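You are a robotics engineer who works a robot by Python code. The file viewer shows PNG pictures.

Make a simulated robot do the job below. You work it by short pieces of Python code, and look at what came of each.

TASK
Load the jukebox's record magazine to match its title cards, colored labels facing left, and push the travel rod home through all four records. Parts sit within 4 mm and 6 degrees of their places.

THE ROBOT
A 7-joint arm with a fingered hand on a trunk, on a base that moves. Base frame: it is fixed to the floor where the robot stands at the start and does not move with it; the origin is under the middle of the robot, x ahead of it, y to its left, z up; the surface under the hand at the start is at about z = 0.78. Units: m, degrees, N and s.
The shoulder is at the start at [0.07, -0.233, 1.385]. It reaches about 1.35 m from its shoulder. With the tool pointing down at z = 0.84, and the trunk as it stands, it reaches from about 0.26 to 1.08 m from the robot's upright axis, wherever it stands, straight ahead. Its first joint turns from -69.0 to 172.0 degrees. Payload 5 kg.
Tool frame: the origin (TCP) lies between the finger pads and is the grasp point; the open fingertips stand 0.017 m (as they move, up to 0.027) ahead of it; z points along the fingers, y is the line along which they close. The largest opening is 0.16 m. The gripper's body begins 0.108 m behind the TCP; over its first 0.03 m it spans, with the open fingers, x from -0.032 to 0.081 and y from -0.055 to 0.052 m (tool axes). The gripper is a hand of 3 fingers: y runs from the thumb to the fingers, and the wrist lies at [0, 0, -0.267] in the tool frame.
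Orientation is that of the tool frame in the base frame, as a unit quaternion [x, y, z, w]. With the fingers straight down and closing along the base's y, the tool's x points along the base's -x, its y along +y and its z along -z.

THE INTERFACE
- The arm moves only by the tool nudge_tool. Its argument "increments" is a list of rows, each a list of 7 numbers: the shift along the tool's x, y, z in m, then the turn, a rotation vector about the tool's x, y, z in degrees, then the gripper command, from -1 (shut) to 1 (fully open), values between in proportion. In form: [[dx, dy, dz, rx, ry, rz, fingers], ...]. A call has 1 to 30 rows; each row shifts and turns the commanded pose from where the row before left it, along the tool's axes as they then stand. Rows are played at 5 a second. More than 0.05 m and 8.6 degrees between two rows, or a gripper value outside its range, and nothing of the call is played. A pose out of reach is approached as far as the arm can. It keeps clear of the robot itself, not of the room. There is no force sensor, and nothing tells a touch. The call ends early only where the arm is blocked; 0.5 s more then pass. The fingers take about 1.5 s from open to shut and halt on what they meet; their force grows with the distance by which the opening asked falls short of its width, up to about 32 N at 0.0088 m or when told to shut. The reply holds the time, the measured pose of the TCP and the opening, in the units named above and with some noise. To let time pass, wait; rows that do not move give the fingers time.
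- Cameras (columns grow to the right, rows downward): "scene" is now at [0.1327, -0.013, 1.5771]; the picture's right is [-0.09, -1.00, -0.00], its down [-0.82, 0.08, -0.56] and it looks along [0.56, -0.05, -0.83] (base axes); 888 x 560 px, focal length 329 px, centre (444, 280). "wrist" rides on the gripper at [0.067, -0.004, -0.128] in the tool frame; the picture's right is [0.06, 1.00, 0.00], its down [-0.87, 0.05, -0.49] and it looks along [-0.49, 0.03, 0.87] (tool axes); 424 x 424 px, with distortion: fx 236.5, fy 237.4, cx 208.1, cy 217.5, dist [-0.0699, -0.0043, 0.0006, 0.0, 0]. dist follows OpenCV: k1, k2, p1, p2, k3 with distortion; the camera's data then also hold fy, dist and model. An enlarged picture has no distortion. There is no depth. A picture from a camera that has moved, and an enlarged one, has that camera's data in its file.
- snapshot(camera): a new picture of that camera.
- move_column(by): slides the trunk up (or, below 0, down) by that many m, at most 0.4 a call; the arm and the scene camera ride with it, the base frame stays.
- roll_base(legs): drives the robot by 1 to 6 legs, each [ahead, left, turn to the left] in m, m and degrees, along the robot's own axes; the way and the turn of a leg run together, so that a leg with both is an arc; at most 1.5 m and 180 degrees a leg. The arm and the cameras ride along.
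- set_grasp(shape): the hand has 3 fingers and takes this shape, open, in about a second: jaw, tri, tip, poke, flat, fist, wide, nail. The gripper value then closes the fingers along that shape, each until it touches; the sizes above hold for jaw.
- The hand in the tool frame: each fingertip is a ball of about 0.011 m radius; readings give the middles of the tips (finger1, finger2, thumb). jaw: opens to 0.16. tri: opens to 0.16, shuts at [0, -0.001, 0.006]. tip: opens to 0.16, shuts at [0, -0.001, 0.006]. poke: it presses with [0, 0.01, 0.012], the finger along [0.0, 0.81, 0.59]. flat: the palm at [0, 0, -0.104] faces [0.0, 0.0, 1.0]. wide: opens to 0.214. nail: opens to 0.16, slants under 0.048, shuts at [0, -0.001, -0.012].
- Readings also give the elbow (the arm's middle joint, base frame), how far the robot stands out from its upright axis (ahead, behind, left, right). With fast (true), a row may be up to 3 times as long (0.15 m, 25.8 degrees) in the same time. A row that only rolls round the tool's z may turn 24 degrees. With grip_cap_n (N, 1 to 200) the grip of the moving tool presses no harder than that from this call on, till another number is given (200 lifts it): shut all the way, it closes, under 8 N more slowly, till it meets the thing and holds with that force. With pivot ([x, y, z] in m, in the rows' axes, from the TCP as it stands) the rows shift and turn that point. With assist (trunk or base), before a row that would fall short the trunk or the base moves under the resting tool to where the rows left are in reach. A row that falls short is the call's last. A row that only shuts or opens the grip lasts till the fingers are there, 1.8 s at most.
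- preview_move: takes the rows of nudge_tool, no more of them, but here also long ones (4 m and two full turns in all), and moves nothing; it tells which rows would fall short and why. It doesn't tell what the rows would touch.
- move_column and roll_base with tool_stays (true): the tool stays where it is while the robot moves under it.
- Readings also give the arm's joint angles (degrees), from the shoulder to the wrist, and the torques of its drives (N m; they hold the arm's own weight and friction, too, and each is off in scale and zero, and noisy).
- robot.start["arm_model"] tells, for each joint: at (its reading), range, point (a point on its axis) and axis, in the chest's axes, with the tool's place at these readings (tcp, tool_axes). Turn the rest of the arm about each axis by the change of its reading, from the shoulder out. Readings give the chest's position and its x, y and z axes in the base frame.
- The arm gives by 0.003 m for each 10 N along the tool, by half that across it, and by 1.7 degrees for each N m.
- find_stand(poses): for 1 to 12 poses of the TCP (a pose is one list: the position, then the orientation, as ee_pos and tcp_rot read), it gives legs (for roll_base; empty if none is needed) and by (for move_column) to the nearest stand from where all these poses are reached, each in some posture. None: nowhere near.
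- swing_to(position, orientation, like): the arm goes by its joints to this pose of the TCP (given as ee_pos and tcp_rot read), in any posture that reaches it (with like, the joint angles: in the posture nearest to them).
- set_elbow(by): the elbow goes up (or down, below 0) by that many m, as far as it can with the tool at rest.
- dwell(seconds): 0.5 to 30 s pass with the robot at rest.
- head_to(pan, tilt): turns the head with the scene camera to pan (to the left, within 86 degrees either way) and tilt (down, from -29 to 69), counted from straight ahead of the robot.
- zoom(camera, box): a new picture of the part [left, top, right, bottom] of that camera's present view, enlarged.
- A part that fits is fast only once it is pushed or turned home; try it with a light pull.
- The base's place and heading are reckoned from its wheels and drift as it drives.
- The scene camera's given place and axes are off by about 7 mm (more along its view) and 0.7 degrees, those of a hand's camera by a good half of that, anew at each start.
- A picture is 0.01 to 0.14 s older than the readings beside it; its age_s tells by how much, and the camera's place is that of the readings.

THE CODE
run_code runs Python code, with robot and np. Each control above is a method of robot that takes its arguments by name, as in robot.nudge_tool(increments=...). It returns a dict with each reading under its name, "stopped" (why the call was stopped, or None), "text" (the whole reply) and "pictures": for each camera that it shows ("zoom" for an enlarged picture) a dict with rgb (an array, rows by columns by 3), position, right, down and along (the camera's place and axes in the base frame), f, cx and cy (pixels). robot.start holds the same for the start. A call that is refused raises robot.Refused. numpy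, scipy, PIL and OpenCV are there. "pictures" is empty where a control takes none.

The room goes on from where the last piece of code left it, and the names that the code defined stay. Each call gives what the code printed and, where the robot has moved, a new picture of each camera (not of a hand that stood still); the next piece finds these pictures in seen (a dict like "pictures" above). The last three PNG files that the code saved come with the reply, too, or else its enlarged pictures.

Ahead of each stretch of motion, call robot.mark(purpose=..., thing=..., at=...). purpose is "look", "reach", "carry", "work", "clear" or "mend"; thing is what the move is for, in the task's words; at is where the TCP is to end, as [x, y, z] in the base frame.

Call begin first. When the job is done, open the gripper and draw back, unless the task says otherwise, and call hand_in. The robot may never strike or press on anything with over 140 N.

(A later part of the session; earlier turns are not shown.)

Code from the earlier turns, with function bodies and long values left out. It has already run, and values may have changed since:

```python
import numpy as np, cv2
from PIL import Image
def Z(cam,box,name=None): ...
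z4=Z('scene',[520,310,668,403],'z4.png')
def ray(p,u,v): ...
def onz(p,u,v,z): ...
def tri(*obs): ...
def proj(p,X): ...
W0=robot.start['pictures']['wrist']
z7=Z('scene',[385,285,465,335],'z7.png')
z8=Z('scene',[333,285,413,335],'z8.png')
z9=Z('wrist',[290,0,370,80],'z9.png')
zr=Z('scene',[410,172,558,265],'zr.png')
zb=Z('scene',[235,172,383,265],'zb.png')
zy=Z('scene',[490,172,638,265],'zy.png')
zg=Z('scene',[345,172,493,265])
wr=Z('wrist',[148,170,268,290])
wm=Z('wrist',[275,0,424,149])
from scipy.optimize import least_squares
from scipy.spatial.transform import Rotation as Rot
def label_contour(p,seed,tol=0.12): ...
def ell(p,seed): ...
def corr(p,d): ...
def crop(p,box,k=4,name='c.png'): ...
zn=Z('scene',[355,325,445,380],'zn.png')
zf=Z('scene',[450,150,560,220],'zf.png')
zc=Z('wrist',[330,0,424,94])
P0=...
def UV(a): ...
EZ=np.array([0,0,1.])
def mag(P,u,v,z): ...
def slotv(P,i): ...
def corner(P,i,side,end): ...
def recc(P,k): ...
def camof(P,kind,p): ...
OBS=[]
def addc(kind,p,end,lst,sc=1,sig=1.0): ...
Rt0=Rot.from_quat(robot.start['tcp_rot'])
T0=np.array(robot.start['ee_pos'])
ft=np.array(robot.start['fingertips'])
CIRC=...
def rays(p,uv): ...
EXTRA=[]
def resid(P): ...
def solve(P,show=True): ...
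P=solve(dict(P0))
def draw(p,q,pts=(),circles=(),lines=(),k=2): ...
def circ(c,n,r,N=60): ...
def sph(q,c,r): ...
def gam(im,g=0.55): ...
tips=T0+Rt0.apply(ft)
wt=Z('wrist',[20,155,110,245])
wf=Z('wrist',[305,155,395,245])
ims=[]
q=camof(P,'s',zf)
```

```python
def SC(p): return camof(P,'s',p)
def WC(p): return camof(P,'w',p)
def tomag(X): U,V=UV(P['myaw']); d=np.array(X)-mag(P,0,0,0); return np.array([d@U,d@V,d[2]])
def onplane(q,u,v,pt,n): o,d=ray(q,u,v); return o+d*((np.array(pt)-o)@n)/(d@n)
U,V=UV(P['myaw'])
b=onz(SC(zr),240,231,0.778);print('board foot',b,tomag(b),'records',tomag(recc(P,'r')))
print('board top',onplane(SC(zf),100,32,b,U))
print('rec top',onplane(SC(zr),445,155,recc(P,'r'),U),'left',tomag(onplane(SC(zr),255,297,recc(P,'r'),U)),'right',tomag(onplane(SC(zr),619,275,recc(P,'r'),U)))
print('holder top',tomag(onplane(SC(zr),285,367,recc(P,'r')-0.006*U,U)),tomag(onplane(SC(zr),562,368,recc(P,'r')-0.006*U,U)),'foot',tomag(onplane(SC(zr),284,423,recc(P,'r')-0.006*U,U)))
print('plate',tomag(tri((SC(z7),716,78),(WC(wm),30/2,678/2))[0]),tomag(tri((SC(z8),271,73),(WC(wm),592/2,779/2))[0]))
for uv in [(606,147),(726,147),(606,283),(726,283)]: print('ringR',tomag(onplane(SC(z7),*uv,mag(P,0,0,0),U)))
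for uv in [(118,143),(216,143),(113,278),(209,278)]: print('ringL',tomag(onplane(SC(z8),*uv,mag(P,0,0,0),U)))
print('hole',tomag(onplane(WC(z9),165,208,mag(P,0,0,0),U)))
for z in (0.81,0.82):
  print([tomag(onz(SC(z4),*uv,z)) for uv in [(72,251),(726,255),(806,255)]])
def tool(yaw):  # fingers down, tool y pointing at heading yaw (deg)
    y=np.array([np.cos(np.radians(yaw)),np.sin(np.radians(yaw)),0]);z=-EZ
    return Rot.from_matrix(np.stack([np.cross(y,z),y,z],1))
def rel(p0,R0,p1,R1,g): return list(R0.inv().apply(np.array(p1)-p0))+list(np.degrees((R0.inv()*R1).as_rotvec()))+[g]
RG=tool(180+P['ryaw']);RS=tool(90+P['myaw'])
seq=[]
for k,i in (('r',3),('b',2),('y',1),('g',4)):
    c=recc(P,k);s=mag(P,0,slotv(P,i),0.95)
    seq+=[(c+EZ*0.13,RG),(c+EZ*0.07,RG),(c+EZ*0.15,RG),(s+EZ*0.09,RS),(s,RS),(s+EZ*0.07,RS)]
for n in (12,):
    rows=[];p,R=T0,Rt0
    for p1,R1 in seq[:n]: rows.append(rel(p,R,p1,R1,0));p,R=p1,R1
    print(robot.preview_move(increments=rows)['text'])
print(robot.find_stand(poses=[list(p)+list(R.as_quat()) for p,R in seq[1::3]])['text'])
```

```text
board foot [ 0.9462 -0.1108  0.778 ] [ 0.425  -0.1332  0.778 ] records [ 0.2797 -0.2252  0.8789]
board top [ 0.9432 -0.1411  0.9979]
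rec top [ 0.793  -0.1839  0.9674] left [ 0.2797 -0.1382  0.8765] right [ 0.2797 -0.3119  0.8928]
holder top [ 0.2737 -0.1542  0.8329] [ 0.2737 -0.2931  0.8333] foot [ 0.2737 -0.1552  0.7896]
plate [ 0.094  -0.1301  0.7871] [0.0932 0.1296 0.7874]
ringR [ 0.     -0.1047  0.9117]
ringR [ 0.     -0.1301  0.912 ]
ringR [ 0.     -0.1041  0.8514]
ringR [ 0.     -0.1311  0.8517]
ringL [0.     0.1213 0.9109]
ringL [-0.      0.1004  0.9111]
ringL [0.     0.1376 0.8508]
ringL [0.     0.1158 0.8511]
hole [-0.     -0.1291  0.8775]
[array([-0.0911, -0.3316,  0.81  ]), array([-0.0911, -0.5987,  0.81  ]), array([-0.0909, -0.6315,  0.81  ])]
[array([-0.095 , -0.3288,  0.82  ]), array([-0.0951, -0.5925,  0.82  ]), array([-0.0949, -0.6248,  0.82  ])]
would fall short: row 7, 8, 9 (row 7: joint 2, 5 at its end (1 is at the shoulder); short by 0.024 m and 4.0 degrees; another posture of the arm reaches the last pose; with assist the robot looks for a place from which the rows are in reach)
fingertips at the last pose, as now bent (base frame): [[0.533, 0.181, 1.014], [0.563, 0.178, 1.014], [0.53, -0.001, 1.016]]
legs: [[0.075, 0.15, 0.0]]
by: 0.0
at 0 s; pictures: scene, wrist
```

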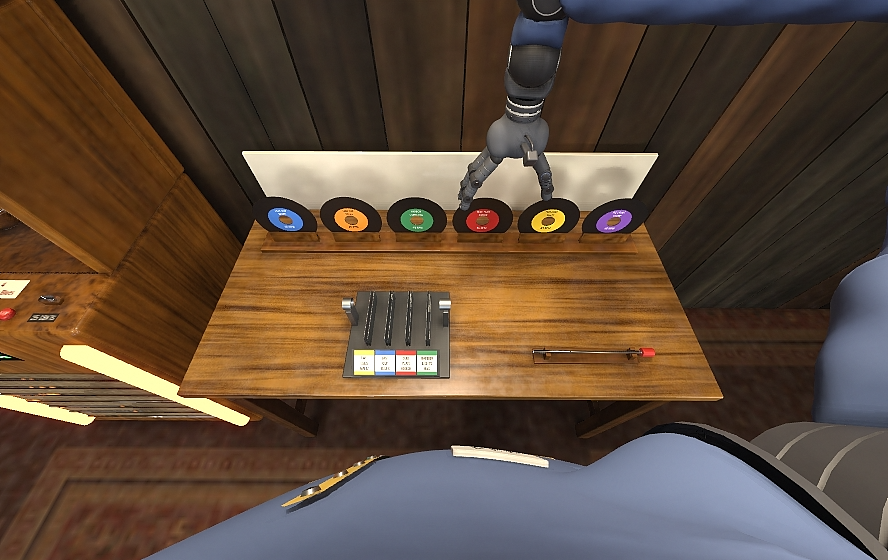

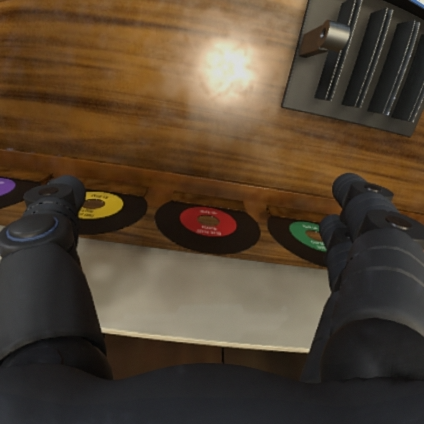

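```python
def lean(R,a): return R*Rot.from_rotvec([0,np.radians(a),0])
def prev(seq,p=None,R=None):
    if p is None: p,R=CP,CR
    rows=[]
    for p1,R1 in seq: rows.append(rel(p,R,p1,R1,0));p,R=p1,R1
    return robot.preview_move(increments=rows)['text'].split('\n')[0]
CP,CR=T0.copy(),Rt0
print('z axis with lean -15',lean(RG,-15).apply([0,0,1]))
for a in (-5,-10,-15,-20):
    c=recc(P,'b');Rg=lean(RG,a);Rs=lean(RS,a);s=mag(P,0,slotv(P,2),0.879)
    g=c-Rg.apply([0,0,0.07]);s=s-Rs.apply([0,0,0.07])
    print(a,prev([(mag(P,0,-0.025,1.03),RS),(g+EZ*0.06,Rg),(g,Rg),(g+EZ*0.08,Rg),(s+EZ*0.15,Rs),(s,Rs)]))
for k,i in (('r',3),('y',1),('g',4)):
    c=recc(P,k);s=mag(P,0,slotv(P,i),0.95)
    print(k,prev([(c+EZ*0.13,RG),(c+EZ*0.07,RG),(c+EZ*0.15,RG),(s+EZ*0.15,RS),(s,RS),(s+EZ*0.07,RS)]))
for yaw in (0,180):
    R=tool(yaw+P['myaw'])
    print(yaw,prev([(mag(P,0,-0.075,1.03),RS),(mag(P,-0.093,-0.58,0.9),R),(mag(P,-0.093,-0.58,0.815),R),(mag(P,0,-0.42,0.88),R),(mag(P,0,-0.15,0.88),R)]))
```

```text
z axis with lean -15 [ 0.0254  0.2576 -0.9659]
-5 every row is in reach
-10 every row is in reach
-15 every row is in reach
-20 every row is in reach
r every row is in reach
y every row is in reach
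g every row is in reach
0 would fall short: row 5 (row 5: joint 5, 7 at its end (1 is at the shoulder); short by 0.169 m and 1.0 degrees; another posture of the arm reaches the last pose; with assist the robot looks for a place from which the rows are in reach)
180 every row is in reach
at 0 s; pictures: scene, wrist
```

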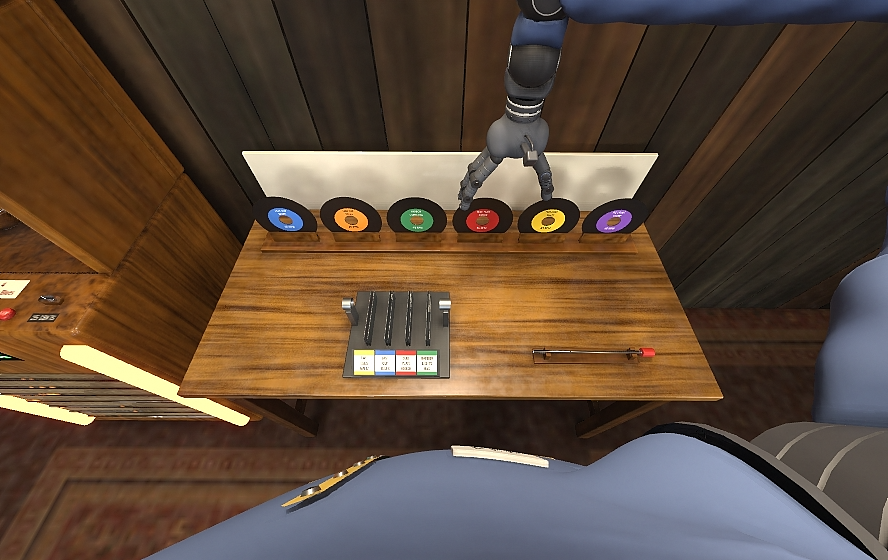

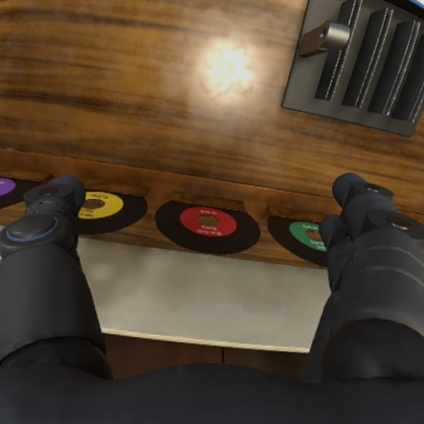

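```python
from scipy.spatial.transform import Slerp
CG=1.0
def G(gap): return gap/0.08-1
def plan(pts,R1=None,g1=None,vmax=0.04,wmax=8.0,rad=0.04,rwin=(0,1),gwin=(0,1),acc=3,end_acc=None,p0=None,R0=None,g0=None):
    p0=CP if p0 is None else p0;R0=CR if R0 is None else R0;g0=CG if g0 is None else g0
    R1=R0 if R1 is None else R1;g1=g0 if g1 is None else g1
    W=[np.array(p0,float)]+[np.array(p,float) for p in pts];path=[W[0]]
    rads=rad if isinstance(rad,(list,tuple)) else [rad]*len(W)
    for i in range(1,len(W)-1):
        a,b,c=W[i-1],W[i],W[i+1];la,lc=np.linalg.norm(a-b),np.linalg.norm(c-b)
        ra=min(rads[i-1],la*(0.5 if i>1 else 1));rc=min(rads[i-1],lc*(0.5 if i<len(W)-2 else 1))
        A=b+(a-b)/la*ra;Cc=b+(c-b)/lc*rc
        for t in np.linspace(0,1,20): path.append((1-t)**2*A+2*t*(1-t)*b+t*t*Cc)
    path.append(W[-1]);path=np.array(path)
    s=np.r_[0,np.cumsum(np.linalg.norm(np.diff(path,axis=0),axis=1)+1e-9)];f=np.linspace(0,1,801)
    X=np.stack([np.interp(f*s[-1],s,path[:,j]) for j in range(3)],1)
    rv=(R0.inv()*R1).as_rotvec();ang=np.degrees(np.linalg.norm(rv))
    def win(w):
        x=np.clip((f-w[0])/(w[1]-w[0]),0,1)
        return x if w==(0,1) else 0.5*x+0.5*x*x*(3-2*x)
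    fr,fg=win(rwin),win(gwin)
    cost=np.r_[0,np.cumsum(np.maximum(np.diff(f)*s[-1]/vmax,np.diff(fr)*ang/wmax))]
    Tt=cost[-1];ea=acc if end_acc is None else end_acc
    n=1
    while True:
        k=np.arange(n);v=np.minimum(1,np.minimum((k+0.7)/max(acc,1e-3),(n-k-0.3)/max(ea,1e-3)))
        if v.sum()>=Tt: break
        n+=1
    ts=np.cumsum(v)/v.sum()*Tt;out=[]
    for t in ts:
        ff=np.interp(t,cost,f)
        out.append((np.array([np.interp(ff,f,X[:,j]) for j in range(3)]),R0*Rot.from_rotvec(rv*np.interp(ff,f,fr)),g0+(g1-g0)*np.interp(ff,f,fg)))
    return out
LOG=[]
def torows(poses):
    rows=[];p,R=CP,CR
    for p1,R1,g in poses: rows.append([float(x) for x in rel(p,R,p1,R1,float(np.clip(g,-1,1)))]);p,R=p1,R1
    return rows
def play(poses,**kw):
    global CP,CR,CG,last
    for j in range(0,len(poses),30):
        ch=poses[j:j+30]
        last=robot.nudge_tool(increments=torows(ch),**kw);LOG.append(last)
        CP,CR,CG=ch[-1]
        if last['stopped']: print('STOPPED',last['text']);break
    e=np.array(last['ee_pos'])-CP;er=np.degrees((Rot.from_quat(last['tcp_rot'])*CR.inv()).as_rotvec())
    print('n',len(poses),'t',last['clock'],'pos',last['ee_pos'],'err mm',e*1e3,'rot err',er,'gap',last['finger_gap'],'\n tips',last['fingertips'],'\n q',last['joint angles'],'tau',last['joint torques'],'chest',last['chest position'])
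    return last
def L(x): return [round(float(a),4) for a in x]
c=recc(P,'r');tgt=c+EZ*0.128
ps=plan([tgt+EZ*0.05,tgt],RG,G(0.05),rwin=(0,0.85),gwin=(0,0.8),rad=0.05)
print(len(ps),robot.preview_move(increments=torows(ps))['text'])
robot.mark(purpose='reach',thing='red record (Blue Plate Boogie)',at=L(c+EZ*0.072))
r=play(ps)
```

```text
14 every row is in reach
fingertips at the last pose, as now bent (base frame): [[0.701, -0.193, 1.001], [0.704, -0.163, 1.001], [0.884, -0.196, 1.004]]
n 14 t 4.0 pos [0.7939, -0.1868, 1.0094] err mm [1.3432 1.236  2.5302] rot err [-0.0079 -0.1618 -0.2917] gap 0.0491 
 tips [[0.0141, 0.0346, 0.0062], [-0.0146, 0.035, 0.0059], [0.0003, -0.0371, 0.0053]] 
 q [111.2, 30.6, -124.8, 100.2, -63.7, 13.3, -16.8] tau [54.89, -3.2, 18.62, -4.68, -0.2, -0.03, 0.09] chest [0.0076, -0.0054, 1.3846]
at 4 s; pictures: scene, wrist
```

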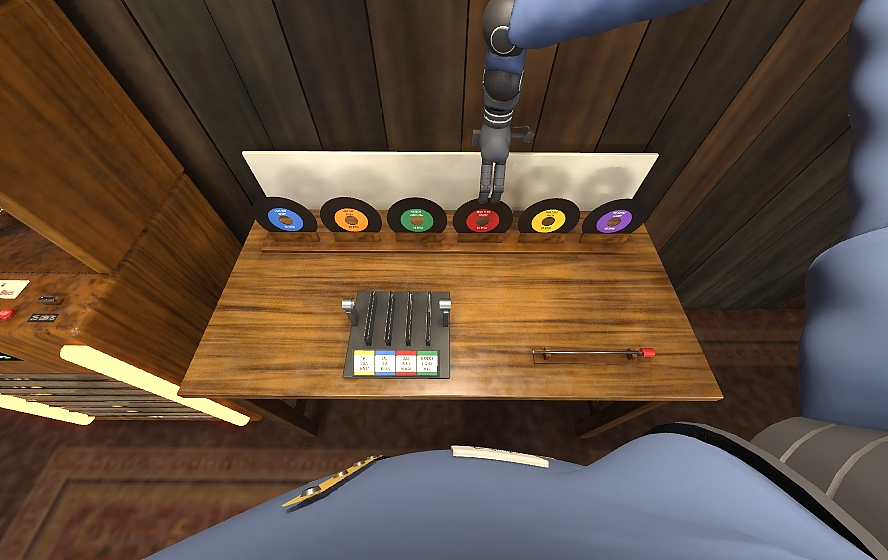

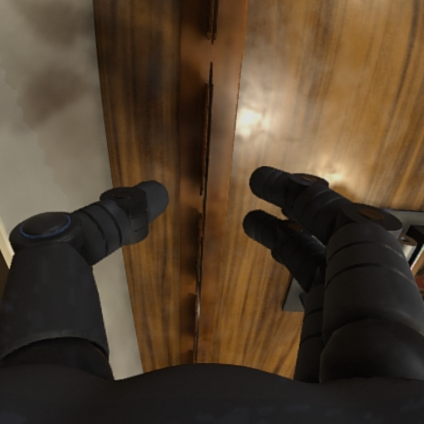

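```python
W1=seen['wrist'];S1=seen['scene'];r1=last
print({a:b for a,b in S1.items() if a!='rgb'});print({a:b for a,b in W1.items() if a!='rgb'})
wa=Z('wrist',[130,50,290,210]);wb=Z('wrist',[125,190,315,380])
ims=[]
for p in (wa,wb):
    q=WC(p);ims.append(gam(draw(p,q,lines=[circ(recc(P,k),UV(P['ryaw'])[0],0.0875) for k in 'r'],k=2)))
Image.fromarray(np.hstack(ims)).save('a.png')
Image.fromarray(np.hstack([gam(cv2.resize(p['rgb'],None,fx=2,fy=2,interpolation=cv2.INTER_CUBIC)) for p in (wa,wb)])).save('b.png')
s1=Z('scene',[420,130,568,240],'c.png')
```

```text
{'position': array([ 0.1337, -0.0124,  1.5775]), 'right': array([-0.0888, -0.996 , -0.0031]), 'down': array([-0.8241,  0.0752, -0.5614]), 'along': array([ 0.5594, -0.0473, -0.8275]), 'f': 328.8, 'cx': 444.0, 'cy': 280.0, 'age_s': 0.023}
{'position': array([ 0.7894, -0.2553,  1.137 ]), 'right': array([-0.9991,  0.0406, -0.0036]), 'down': array([0.0336, 0.8703, 0.4914]), 'along': array([ 0.0231,  0.4909, -0.8709]), 'f': 236.5, 'cx': 208.1, 'cy': 217.5, 'fy': 237.4, 'dist': array([-0.0699, -0.0043,  0.0006,  0.    ,  0.    ]), 'model': 'radial', 'age_s': 0.038}
at 4 s; pictures: a.png, b.png, c.png
```

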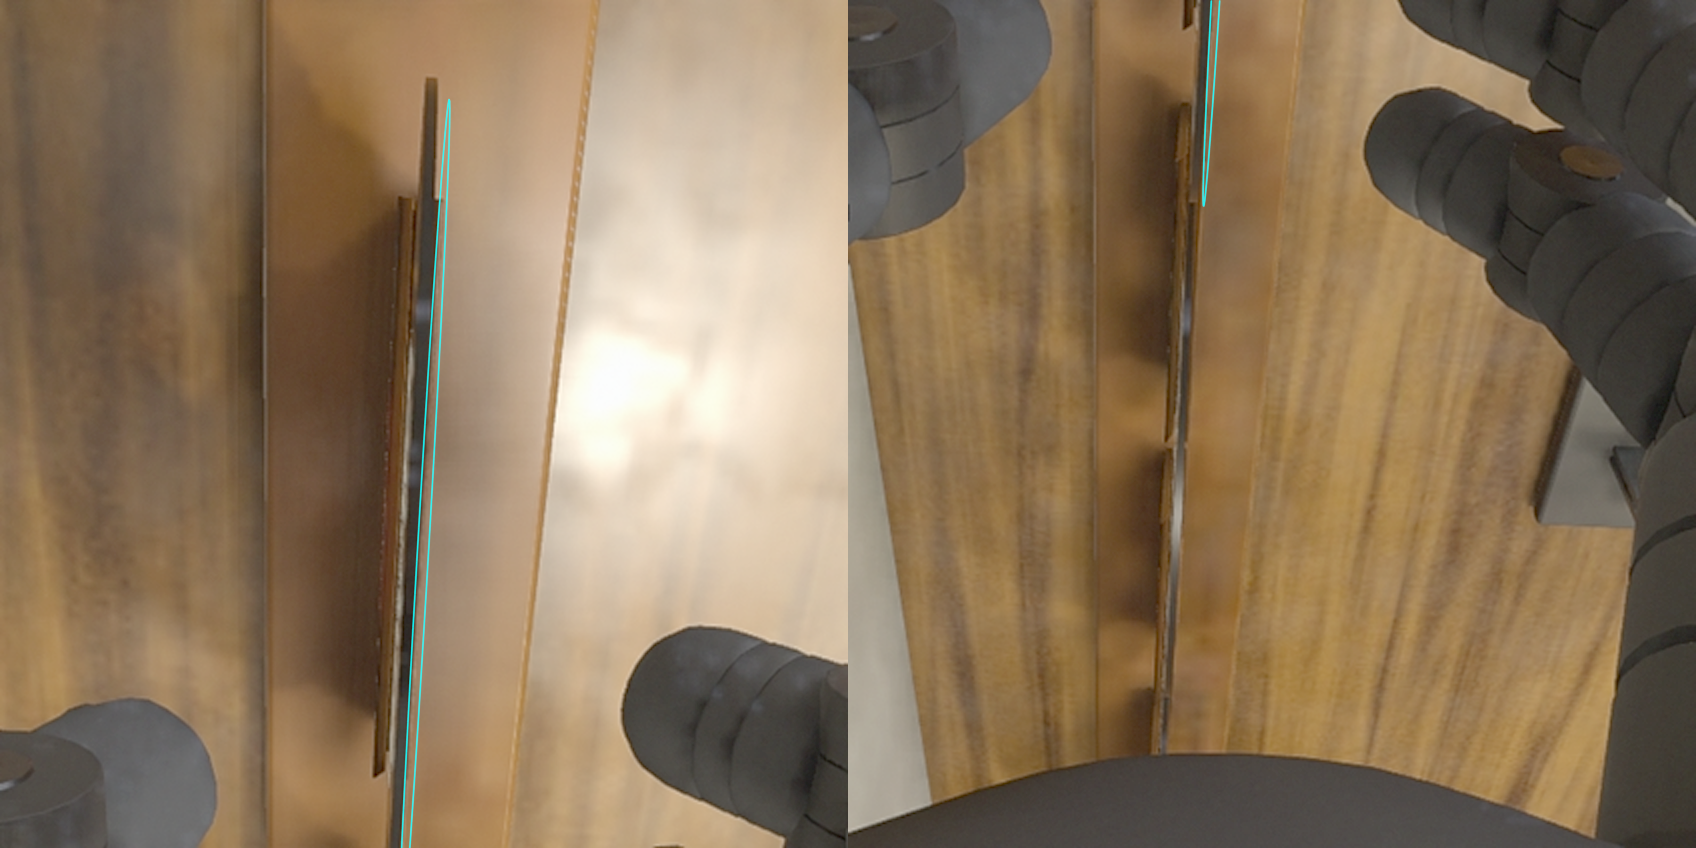

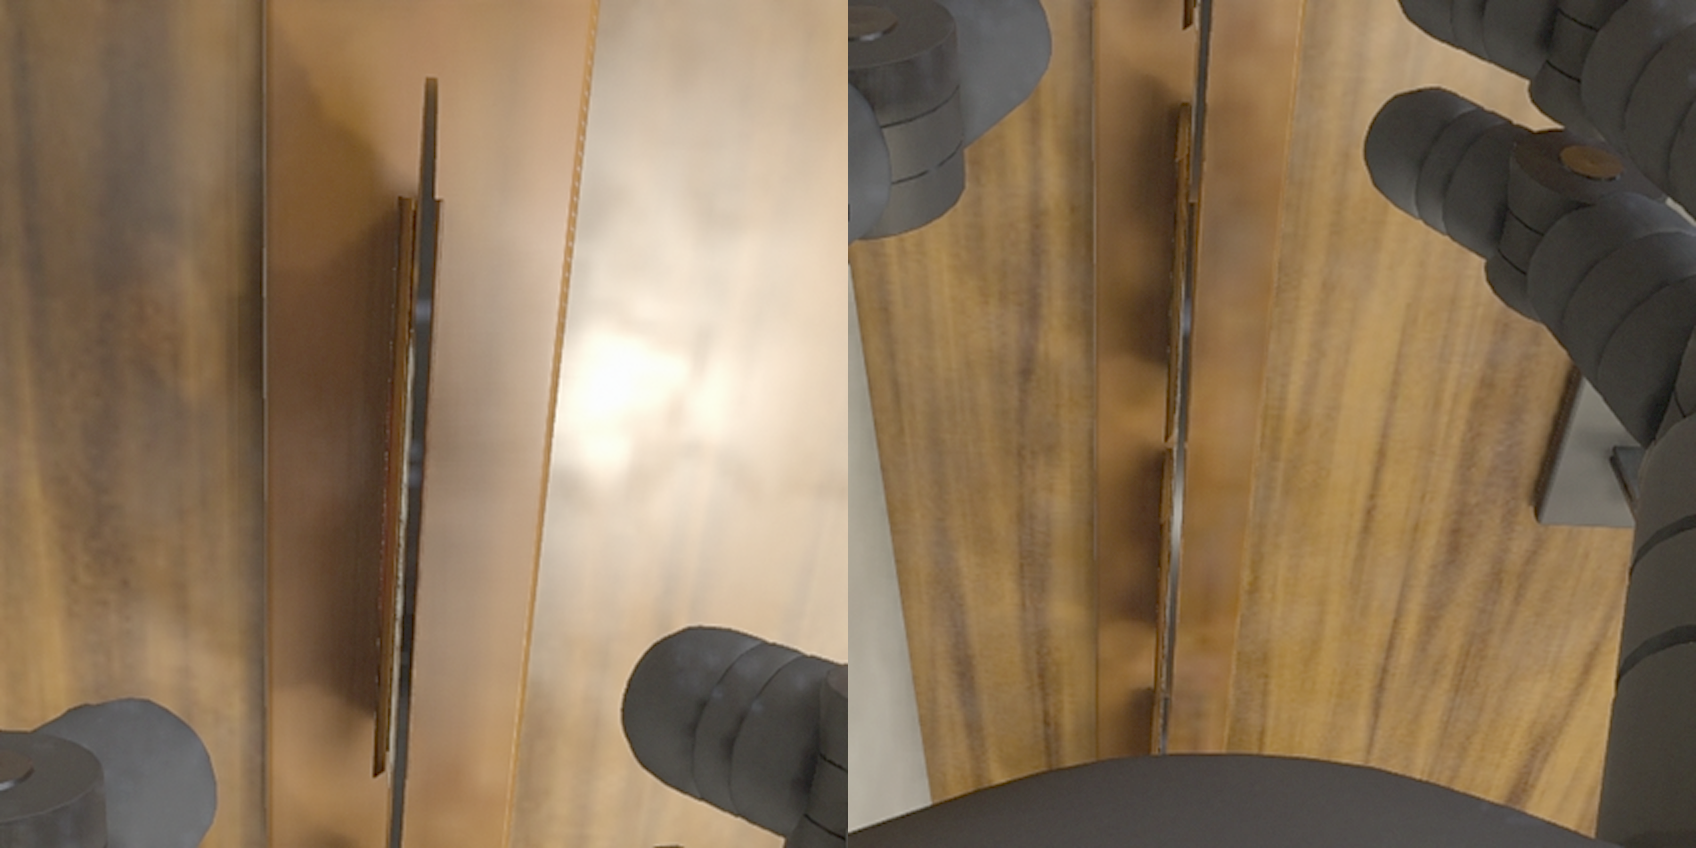

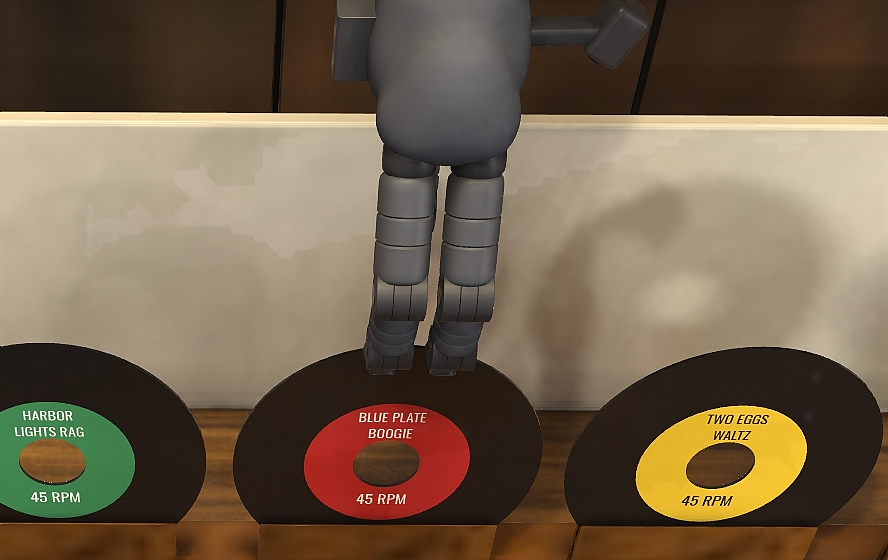

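```python
def totool(r,X): return Rot.from_quat(r['tcp_rot']).inv().apply(np.array(X)-np.array(r['ee_pos']))
def fromtool(r,X): return Rot.from_quat(r['tcp_rot']).apply(X)+np.array(r['ee_pos'])
def ontoolx(r,p,u,v,x): 
    Rr=Rot.from_quat(r['tcp_rot']);return totool(r,onplane(WC(p),u,v,fromtool(r,[x,0,0]),Rr.apply([1,0,0])))
for n,uv,x in [('f dist',(308,179),.027),('f mid',(377,213),.028),('t dist',(121,193),.013),('t mid',(45,225),.015)]:
    print(n,ontoolx(r1,W1,*uv,x))
for n,uv,x in [('f dist',(373,189),.027),('f mid',(397,226),.028),('t dist',(46,193),.013),('t mid',(30,228),.015)]:
    print('open',n,ontoolx(robot.start,W0,*uv,x))
# holder corners and record rim in several views
P.update(hu=0.0015,hw=0.0055,hl=0.07,hz=0.833,rR=0.0875);P0.update(hu=0.0015,hw=0.0055,hl=0.07,hz=0.833,rR=0.0875)
def hold(P,k,su,sv):
    U,V=UV(P['ryaw']);c=recc(P,k).copy();c[2]=P['hz'];return c+U*(P['hu']+su*P['hw'])+V*sv*P['hl']
def addp(kind,p,fn,uv,sig=1.5,sc=1): OBS.append((kind,p,fn,(np.array(uv,float)+0.5)/sc-0.5,sig))
addp('s',zr,lambda P:hold(P,'r',-1,1),(285,367));addp('s',zr,lambda P:hold(P,'r',-1,-1),(562,368))
addp('w',wr,lambda P:hold(P,'r',-1,-1),(506-424,107));addp('w',wr,lambda P:hold(P,'r',-1,1),(767-424,144))
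addp('w',wa,lambda P:hold(P,'r',-1,-1),(443,200),sc=2);addp('w',wa,lambda P:hold(P,'r',1,-1),(399,197),sc=2);addp('w',wa,lambda P:hold(P,'r',1,1),(373,777),sc=2)
P.update(plz=0.787,plu=0.094,plv=0.13)
addp('s',z7,lambda P:mag(P,P['plu'],-P['plv'],P['plz']),(716,77),2);addp('s',z8,lambda P:mag(P,P['plu'],P['plv'],P['plz']),(271,73),2)
addp('w',wm,lambda P:mag(P,P['plu'],-P['plv'],P['plz']),(30,678),1.5,2);addp('w',wm,lambda P:mag(P,P['plu'],P['plv'],P['plz']),(592,779),1.5,2)
addp('w',wb,lambda P:mag(P,P['plu'],P['plv'],P['plz']),(1540-848,524),1.5,2)
P=solve(P)
for k in 'bgry': print(k,recc(P,k))
for kind,p,fn,uv,sig in OBS[-12:]: print(kind,proj(camof(P,kind,p),fn(P))[0]-uv)
q=WC(wa);Ur,Vr=UV(P['ryaw'])
for uv in [(423,315),(412,480),(403,650)]:
    o,d=ray(q,uv[0]/2,uv[1]/2)
    ts=np.linspace(0.1,0.4,3001);X=o+ts[:,None]*d;D=X-recc(P,'r');rr=np.hypot(D@Vr,D[:,2]);i=np.argmax(rr<0.0875);print('rim',D[i]@Ur,D[i]@Vr,D[i,2],totool(r1,X[i]))
```

```text
f dist [0.027  0.0568 0.0005]
f mid [ 0.028   0.072  -0.0408]
t dist [ 0.013  -0.0496 -0.0035]
t mid [ 0.015  -0.0688 -0.0446]
open f dist [ 0.027   0.0844 -0.0153]
open f mid [ 0.028   0.0673 -0.0561]
open t dist [ 0.013  -0.089  -0.0132]
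open t mid [ 0.015  -0.0722 -0.0507]
rms 0.35240846886453175
mx 0.5381(0.0018), my 0.0629(0.0019), myaw -5.6470(0.2349), mz 0.8317(0.0046), pitch 0.0502(0.0004), L 0.1398(0.0012), w 0.0095(0.0002), ryaw -5.6426(0.2519), rx 0.7946(0.0012), ry -0.1889(0.0008), rz 0.8778(0.0045), rl 0.0469(0.0004), rv_b 0.5725(0.0048), rv_g 0.1908(0.0016), rv_y -0.1909(0.0016), plz 0.7861(0.0049), plu 0.0939(0.0009), plv 0.1302(0.0011), s0 0.6759(2.7437), w0 -0.7659(1.0914), s1 -3.3966(3.5890), w1 0.1135(1.8740), s2 0.3385(5.8157), w2 1.3751(2.9136), s3 -0.5704(0.1639), w3 0.3158(0.1395), s4 0.3878(0.1499), w4 -0.1254(0.1565), s5 0.0271(0.2008), w5 -0.1084(0.2131), hu 0.0027(0.0012), hw 0.0050(0.0004), hl 0.0703(0.0007), hz 0.8274(0.0047), rR 0.0875(0.1000)
b [0.8509 0.3808 0.8778]
g [0.8134 0.0009 0.8778]
r [ 0.7946 -0.1889  0.8778]
y [ 0.7758 -0.3789  0.8778]
s [0.7805 0.1695]
s [2.1579 0.6257]
w [-0.223  -0.0245]
w [1.3834 1.6464]
w [0.0911 0.5005]
w [0.0391 0.5135]
w [-0.004  -1.8257]
s [-0.6312  1.2159]
s [-0.3295 -0.4777]
w [ 0.0879 -0.1176]
w [0.0922 1.3251]
w [-0.2708  0.5025]
rim 0.0012482165975802484 -0.05415798833722323 0.06866675132402822 [ 0.0562 -0.0023  0.063 ]
rim 0.0015440160281238523 -0.0334933460068884 0.0808226584494659 [ 0.0355 -0.0025  0.0508]
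rim 0.001493038170568819 -0.010298304965748788 0.08686731334363829 [ 0.0123 -0.0023  0.0448]
at 4 s; pictures: none, as the robot has not moved
```

```python
wj=Z('wrist',[230,130,424,324]);wk=Z('wrist',[0,130,194,324])
Image.fromarray(np.hstack([gam(cv2.resize(p['rgb'],None,fx=2,fy=2,interpolation=cv2.INTER_CUBIC),0.45) for p in (wk,wj)])).save('b.png')
r0=robot.start
for n,a,b in [('f dist',(149,396),((1468-848)/2,325/2)),('t dist',(791,322),(287/2,350/2))]:
    X,e=tri((SC(zf),*a),(WC(wf if n[0]=='f' else wt),*b));print(n,totool(r0,X),e)
for n,uv,x in [('f dist',(149,396),.027),('f mid',(218,272),.028),('f base',(375,62),.015),('t dist',(791,322),.013),('t mid',(768,213),.016)]:
    print('scene',n,totool(r0,onplane(SC(zf),*uv,fromtool(r0,[x,0,0]),Rt0.apply([1,0,0]))))
print(tri((SC(zf),218,272),(WC(W0),397,226)), totool(r0,tri((SC(zf),218,272),(WC(W0),397,226))[0]))
print(totool(r0,tri((SC(zf),768,213),(WC(W0),30,228))[0]))
```

```text
f dist [ 0.0255  0.0841 -0.0143] [0.0006, 0.0006]
t dist [ 0.0141 -0.0866 -0.0153] [0.0003, 0.0003]
scene f dist [ 0.027   0.0847 -0.0164]
scene f mid [ 0.028   0.0704 -0.0558]
scene f base [ 0.015   0.0357 -0.1032]
scene t dist [ 0.013  -0.0874 -0.0145]
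scene t mid [ 0.016  -0.0702 -0.0532]
(array([ 0.6403, -0.1264,  1.1464]), [0.0003, 0.0003]) [ 0.025   0.0696 -0.0528]
[ 0.0161 -0.0702 -0.0533]
at 4 s; pictures: b.png
```

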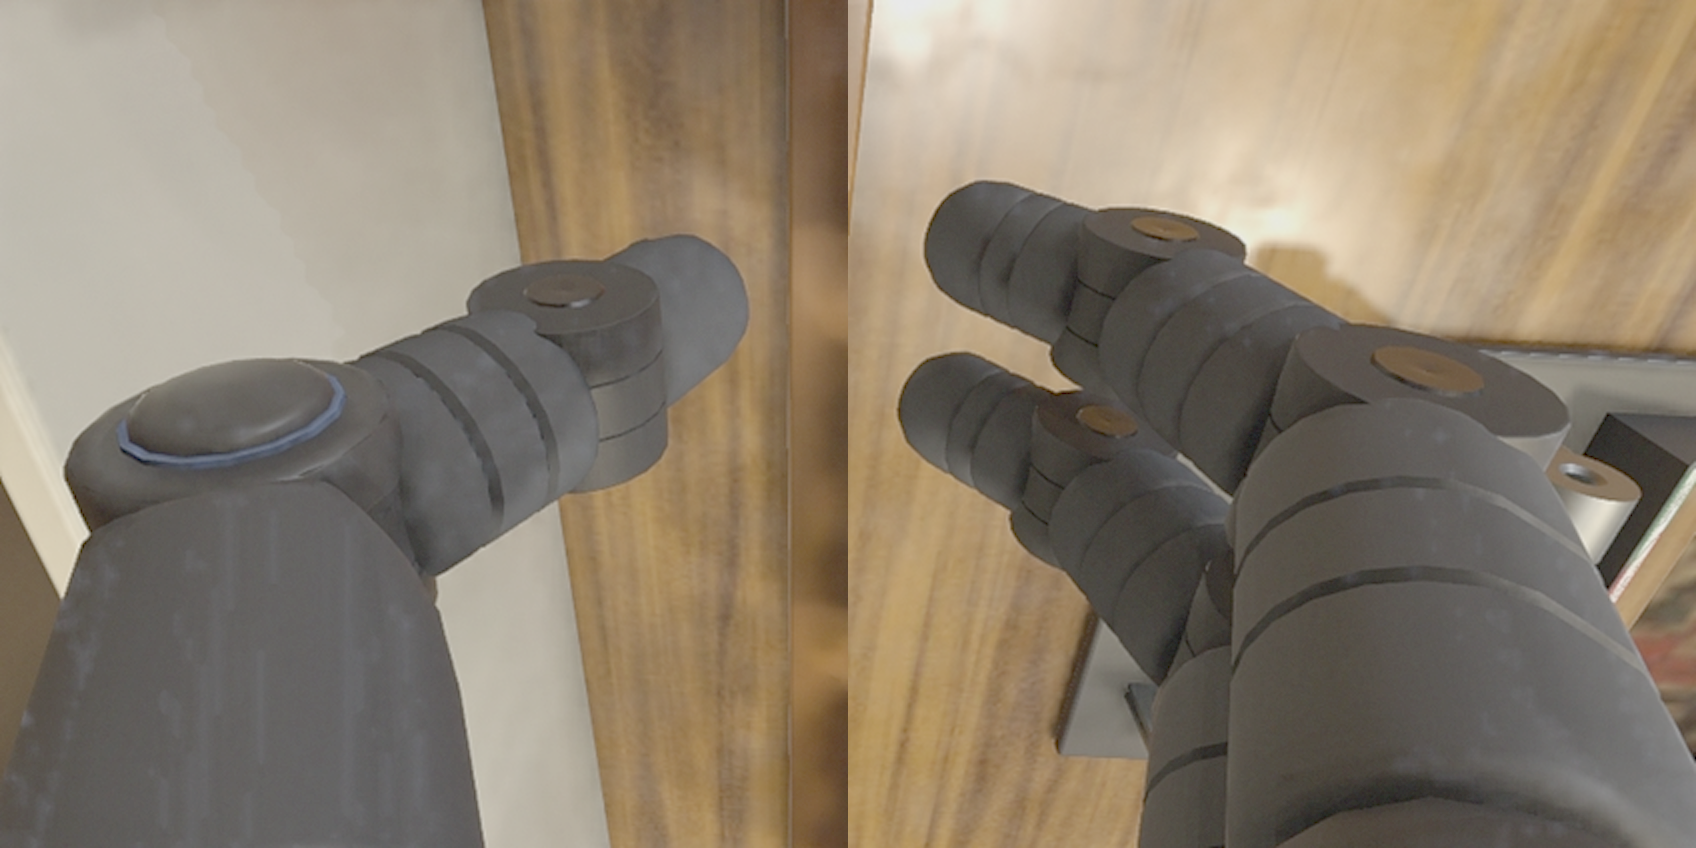

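```python
def twin(r,p,a,b,dx=0.029):
    q=WC(p);q2=dict(q);q2['position']=q['position']+Rot.from_quat(r['tcp_rot']).apply([dx,0,0])
    X,e=tri((q,*a),(q2,*b));return totool(r,X),e
print('dist cap',twin(r1,wj,((1165-848)/2,229/2),((1108-848)/2,420/2)))
print('tip',twin(r1,wj,((990-848)/2,243/2),((958-848)/2,411/2)))
for x in (0.025,0.027,0.029,0.031): print(x,ontoolx(r1,wj,(1165-848)/2,229/2,x),ontoolx(r1,wj,(1428-848)/2,367/2,x))
for x in (0.012,0.014,0.016,0.018): print(x,ontoolx(r1,wk,563/2,290/2,x),ontoolx(r1,wk,230/2,405/2,x))
tp=fromtool(r1,np.array(r1['fingertips']))
Image.fromarray(np.hstack([gam(draw(p,WC(p),pts=[tp],lines=[sph(WC(p),t,0.011) for t in tp])) for p in (wk,wj)])).save('a.png')
```

```text
dist cap (array([ 0.0302,  0.0503, -0.0122]), [0.0001, 0.0001])
tip (array([0.0213, 0.0327, 0.0035]), [0.0, 0.0])
0.025 [0.025  0.0579 0.0037] [ 0.025   0.071  -0.0377]
0.027 [ 0.027   0.0551 -0.0024] [ 0.027   0.0675 -0.0418]
0.029 [ 0.029   0.0522 -0.0085] [ 0.029   0.0641 -0.046 ]
0.031 [ 0.031   0.0493 -0.0146] [ 0.031   0.0606 -0.0502]
0.012 [ 0.012  -0.0485 -0.0053] [ 0.012  -0.0731 -0.0398]
0.014 [ 0.014  -0.0469 -0.0097] [ 0.014  -0.0706 -0.0429]
0.016 [ 0.016  -0.0453 -0.014 ] [ 0.016  -0.0681 -0.046 ]
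0.018 [ 0.018  -0.0437 -0.0184] [ 0.018  -0.0656 -0.0491]
at 4 s; pictures: a.png
```

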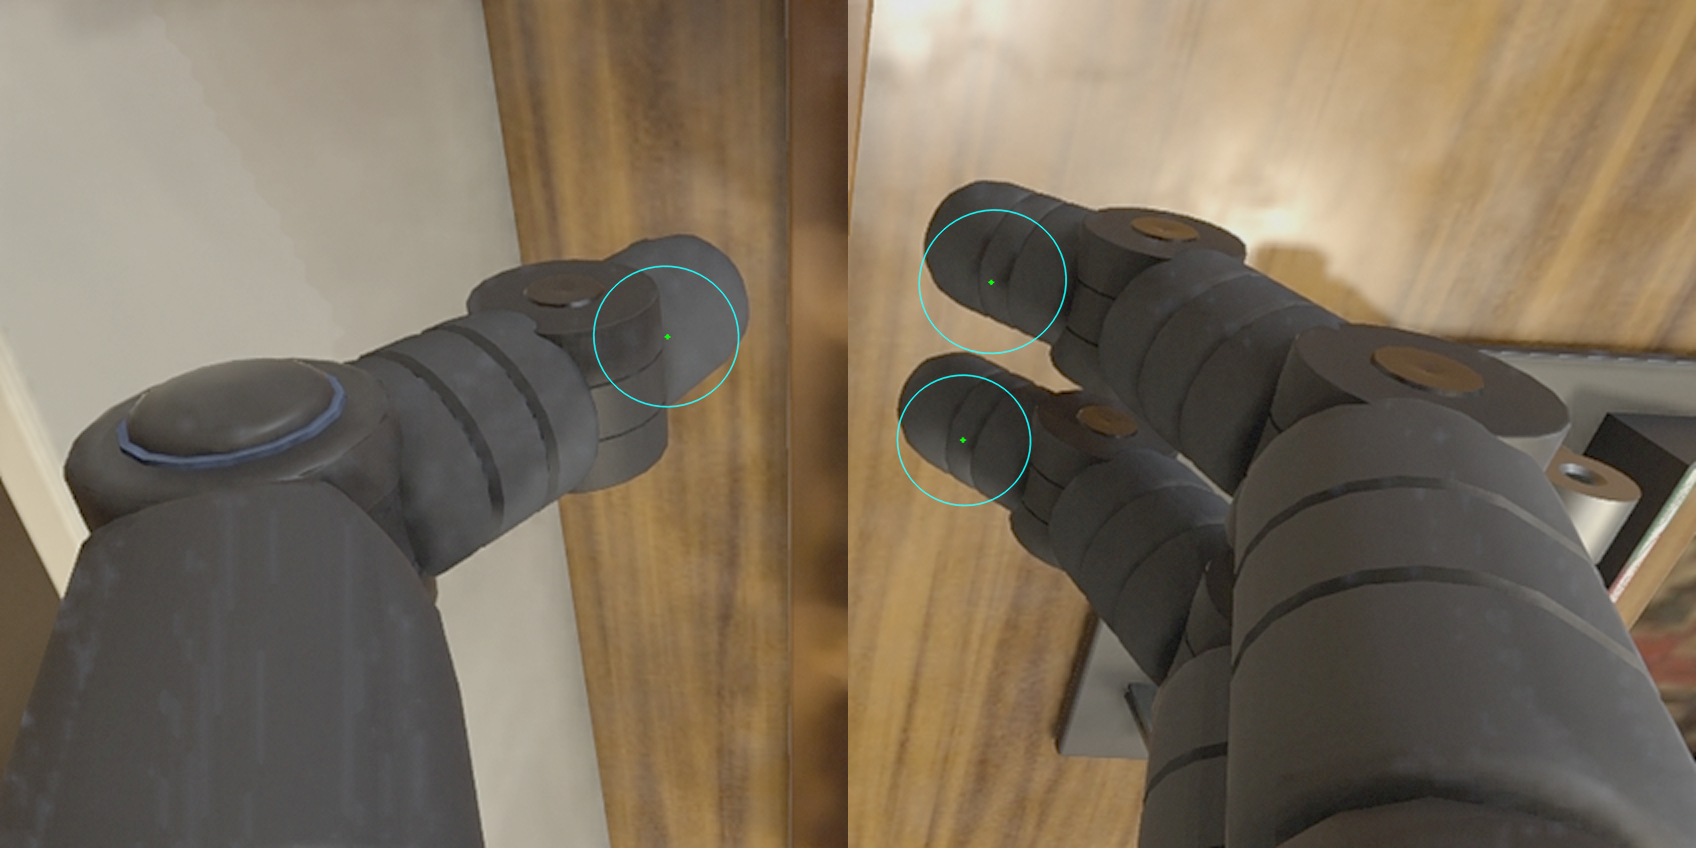

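```python
P.update(tz=0.0,ty=0.0);P0.update(tz=0.,ty=0.)
def addtip(kind,p,r,j,uv,sig,sc=1):
    t=np.array(r['fingertips'][j])
    addp(kind,p,lambda P,t=t,r=r:fromtool(r,t+np.array([0,np.sign(t[1])*P['ty'],P['tz']])),uv,sig,sc)
addtip('w',wk,r1,2,(678,305),3,2);addtip('w',wj,r1,0,(988-848,244),3,2);addtip('w',wj,r1,1,(958-848,411),3,2)
addtip('w',wt,r0,2,(456,366),6,2);addtip('w',wf,r0,0,(1252-848,330),6,2);addtip('w',wf,r0,1,(1115-848,680),6,2)
addtip('s',zf,r0,0,(122,446),4);addtip('s',zf,r0,2,(775,364),4)
addtip('s',s1,r1,0,(452,351),4);addtip('s',s1,r1,1,(388,349),4)
EXTRA.append(lambda P,C:[P['tz']/0.0015,P['ty']/0.0015])
P=solve(P)
for kind,p,fn,uv,sig in OBS[-10:]: print(kind,proj(camof(P,kind,p),fn(P))[0]-uv)
for k in 'bgry': print(k,recc(P,k))
def rimpts(p,c,uvs,sc=2,R=0.0875,yaw=None):
    q=WC(p);Ur,Vr=UV(P['ryaw'] if yaw is None else yaw);out=[]
    for uv in uvs:
        o,d=ray(q,(uv[0]+.5)/sc-.5,(uv[1]+.5)/sc-.5)
        ts=np.linspace(0.08,0.5,4201);X=o+ts[:,None]*d;D=X-c;rr=np.hypot(D@Vr,D[:,2]);i=np.argmax(rr<R);out.append([D[i]@Ur,D[i]@Vr,D[i,2]])
    return np.array(out)
print(rimpts(wa,recc(P,'r'),[(423,315),(412,480),(403,650)]))
print('rec top',onplane(SC(zr),445,155,recc(P,'r')+UV(P['ryaw'])[0]*0.0025,UV(P['ryaw'])[0]))
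```

```text
rms 0.4830142550387618
mx 0.5387(0.0012), my 0.0624(0.0016), myaw -5.4623(0.1958), mz 0.8369(0.0025), pitch 0.0501(0.0003), L 0.1395(0.0008), w 0.0094(0.0002), ryaw -5.4486(0.2105), rx 0.7953(0.0012), ry -0.1879(0.0005), rz 0.8831(0.0025), rl 0.0467(0.0003), rv_b 0.5707(0.0034), rv_g 0.1903(0.0011), rv_y -0.1904(0.0012), plz 0.7916(0.0028), plu 0.0936(0.0007), plv 0.1297(0.0008), s0 1.3797(2.3579), w0 -0.7687(0.6286), s1 -5.2631(2.5120), w1 3.6774(0.9142), s2 -0.8841(4.2176), w2 -1.4042(1.6271), s3 -0.4641(0.1482), w3 0.3583(0.1168), s4 0.3247(0.1335), w4 0.0048(0.1246), s5 -0.1272(0.1666), w5 -0.2694(0.1770), hu 0.0017(0.0011), hw 0.0048(0.0004), hl 0.0699(0.0005), hz 0.8340(0.0024), rR 0.0875(0.1000), tz 0.0010(0.0015), ty -0.0003(0.0006)
w [-2.5728  3.6471]
w [-3.3079  8.0187]
w [-2.0174  2.4858]
w [ 2.5149 -4.654 ]
w [ 4.0645 -4.2804]
w [ 4.2963 -4.3526]
s [-0.9045  2.0055]
s [0.5243 1.3191]
s [-12.0583  -2.4543]
s [-5.5708 -1.0035]
b [0.8495 0.3802 0.8831]
g [0.8134 0.0015 0.8831]
r [ 0.7953 -0.1879  0.8831]
y [ 0.7772 -0.3774  0.8831]
[[ 0.0003 -0.0538  0.069 ]
 [ 0.0006 -0.0333  0.0809]
 [ 0.0005 -0.0102  0.0869]]
rec top [ 0.7982 -0.1844  0.9691]
at 4 s; pictures: none, as the robot has not moved
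```

```python
def err(): return np.array(last['ee_pos'])-CP
RG=tool(180+P['ryaw']);RS=tool(90+P['myaw'])
c=recc(P,'r');g=c+EZ*0.078
robot.mark(purpose='reach',thing='red record (Blue Plate Boogie)',at=L(g))
ps=plan([g-err()*0.7],RG,G(0.022),vmax=0.02,acc=2)
ps+=[(ps[-1][0],ps[-1][1],-1)]
r=play(ps,grip_cap_n=12)
```

```text
n 5 t 6.9 pos [0.7953, -0.1888, 0.9597] err mm [ 0.9272 -0.0179  0.3938] rot err [-0.     -0.     -0.0658] gap 0.0001 
 tips [[0.0147, 0.0103, 0.0057], [-0.0144, 0.0086, 0.0065], [-0.0002, -0.0101, 0.0049]] 
 q [108.0, 29.9, -126.1, 98.8, -61.3, 11.0, -17.7] tau [57.47, -3.9, 18.92, -3.17, -0.24, 0.26, -0.08] chest [0.0071, -0.0044, 1.3834]
at 7 s; pictures: scene, wrist
```

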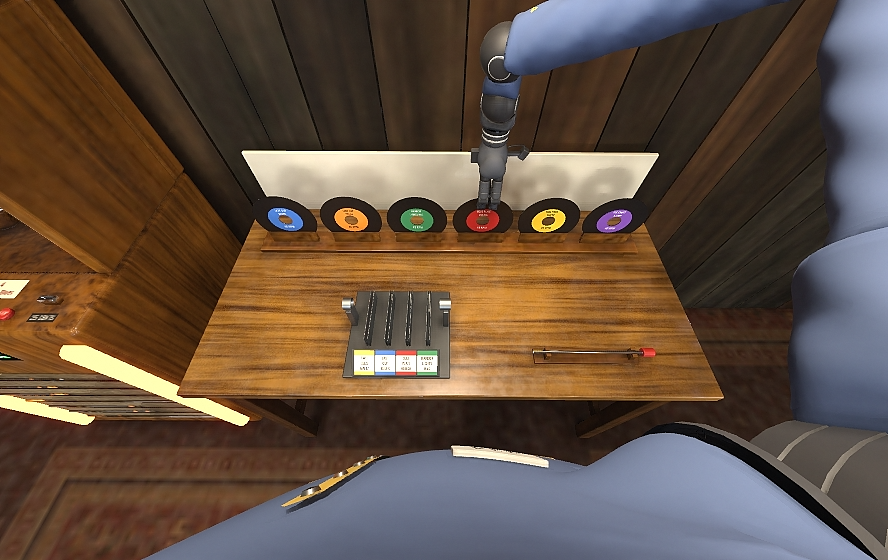

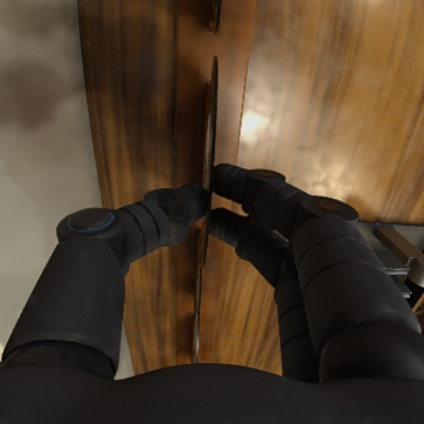

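```python
r2=last;W2=seen['wrist']
s2=Z('scene',[420,160,568,253],'c.png')
w2=Z('wrist',[110,20,320,260])
Image.fromarray(gam(draw(w2,WC(w2),lines=[circ(recc(P,'r'),UV(P['ryaw'])[0],0.0875)],k=2))).save('a.png')
```

```text
at 7 s; pictures: c.png, a.png
```

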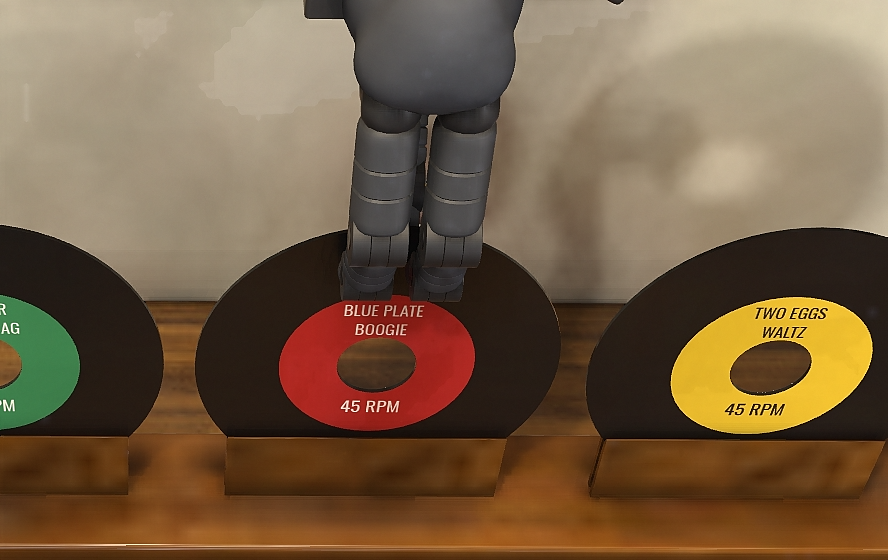

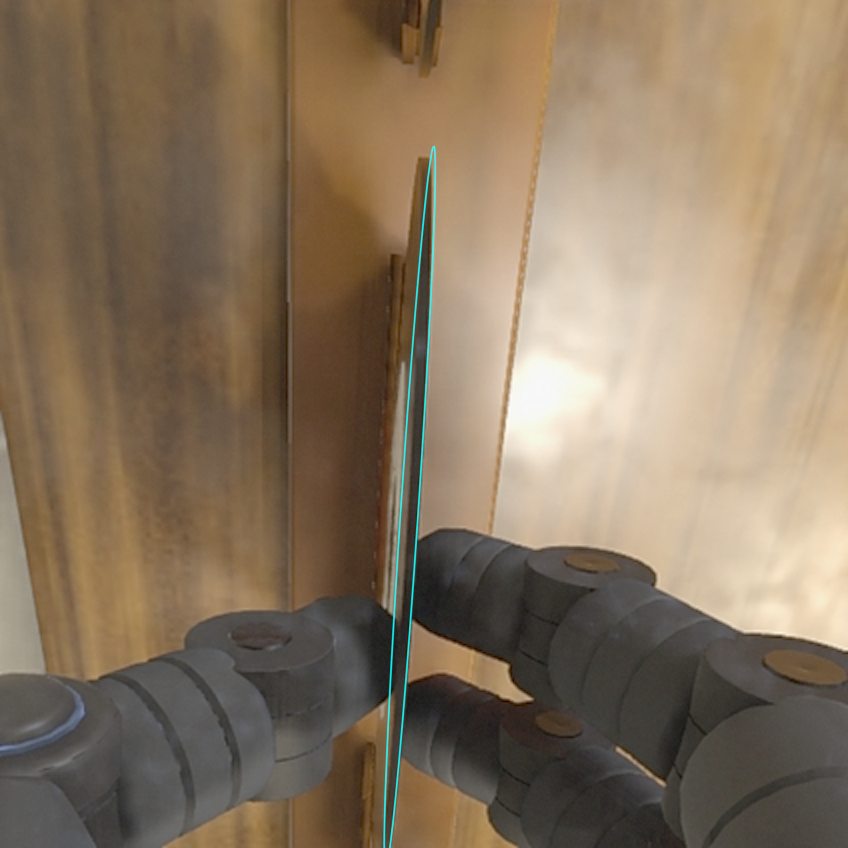

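```python
HC=totool(r2,recc(P,'r'));print('record centre in tool',HC)
s=mag(P,0,slotv(P,3),0.883);seat=s-RS.apply([HC[0],0,HC[2]]);print(seat)
up=CP.copy();up[2]=1.10;hi=seat.copy();hi[2]=1.10;pre=seat+EZ*0.06
ps=plan([up,hi,pre],RS,-1,rad=[0.075,0.06],rwin=(0.12,0.88),vmax=0.04,acc=4)
print(len(ps),robot.preview_move(increments=torows(ps))['text'])
print(np.array([p for p,_,_ in ps]))
robot.mark(purpose='carry',thing='red record (Blue Plate Boogie)',at=L(seat))
r3=play(ps)
```

```text
record centre in tool [-0.0009  0.0001  0.0766]
[0.5354 0.0376 0.9596]
19 every row is in reach
fingertips at the last pose, as now bent (base frame): [[0.522, 0.051, 1.014], [0.551, 0.047, 1.014], [0.535, 0.029, 1.016]]
[[ 0.7944 -0.1888  0.9661]
 [ 0.7944 -0.1888  0.9825]
 [ 0.7944 -0.1888  1.0086]
 [ 0.7932 -0.1878  1.0443]
 [ 0.7817 -0.1777  1.0792]
 [ 0.7599 -0.1586  1.0964]
 [ 0.7373 -0.1389  1.1   ]
 [ 0.7161 -0.1203  1.1   ]
 [ 0.6956 -0.1024  1.1   ]
 [ 0.6754 -0.0847  1.1   ]
 [ 0.6549 -0.0668  1.1   ]
 [ 0.6336 -0.0482  1.1   ]
 [ 0.6108 -0.0283  1.1   ]
 [ 0.5851 -0.0058  1.1   ]
 [ 0.5567  0.019   1.094 ]
 [ 0.5389  0.0346  1.0684]
 [ 0.5355  0.0375  1.0428]
 [ 0.5354  0.0376  1.0264]
 [ 0.5354  0.0376  1.0196]]
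n 19 t 11.1 pos [0.5348, 0.0392, 1.0196] err mm [-0.6383  1.6047 -0.0227] rot err [-0.2289  0.0109 -0.2683] gap 0.0001 
 tips [[0.0146, 0.0066, 0.005], [-0.0152, 0.0059, 0.0055], [0.0002, -0.0052, 0.0034]] 
 q [108.7, 15.1, -110.9, 126.2, -67.1, 5.4, 114.5] tau [47.98, 2.12, 16.84, -1.19, -0.24, 0.03, 0.0] chest [0.0061, -0.0037, 1.3819]
at 11 s; pictures: scene, wrist
```

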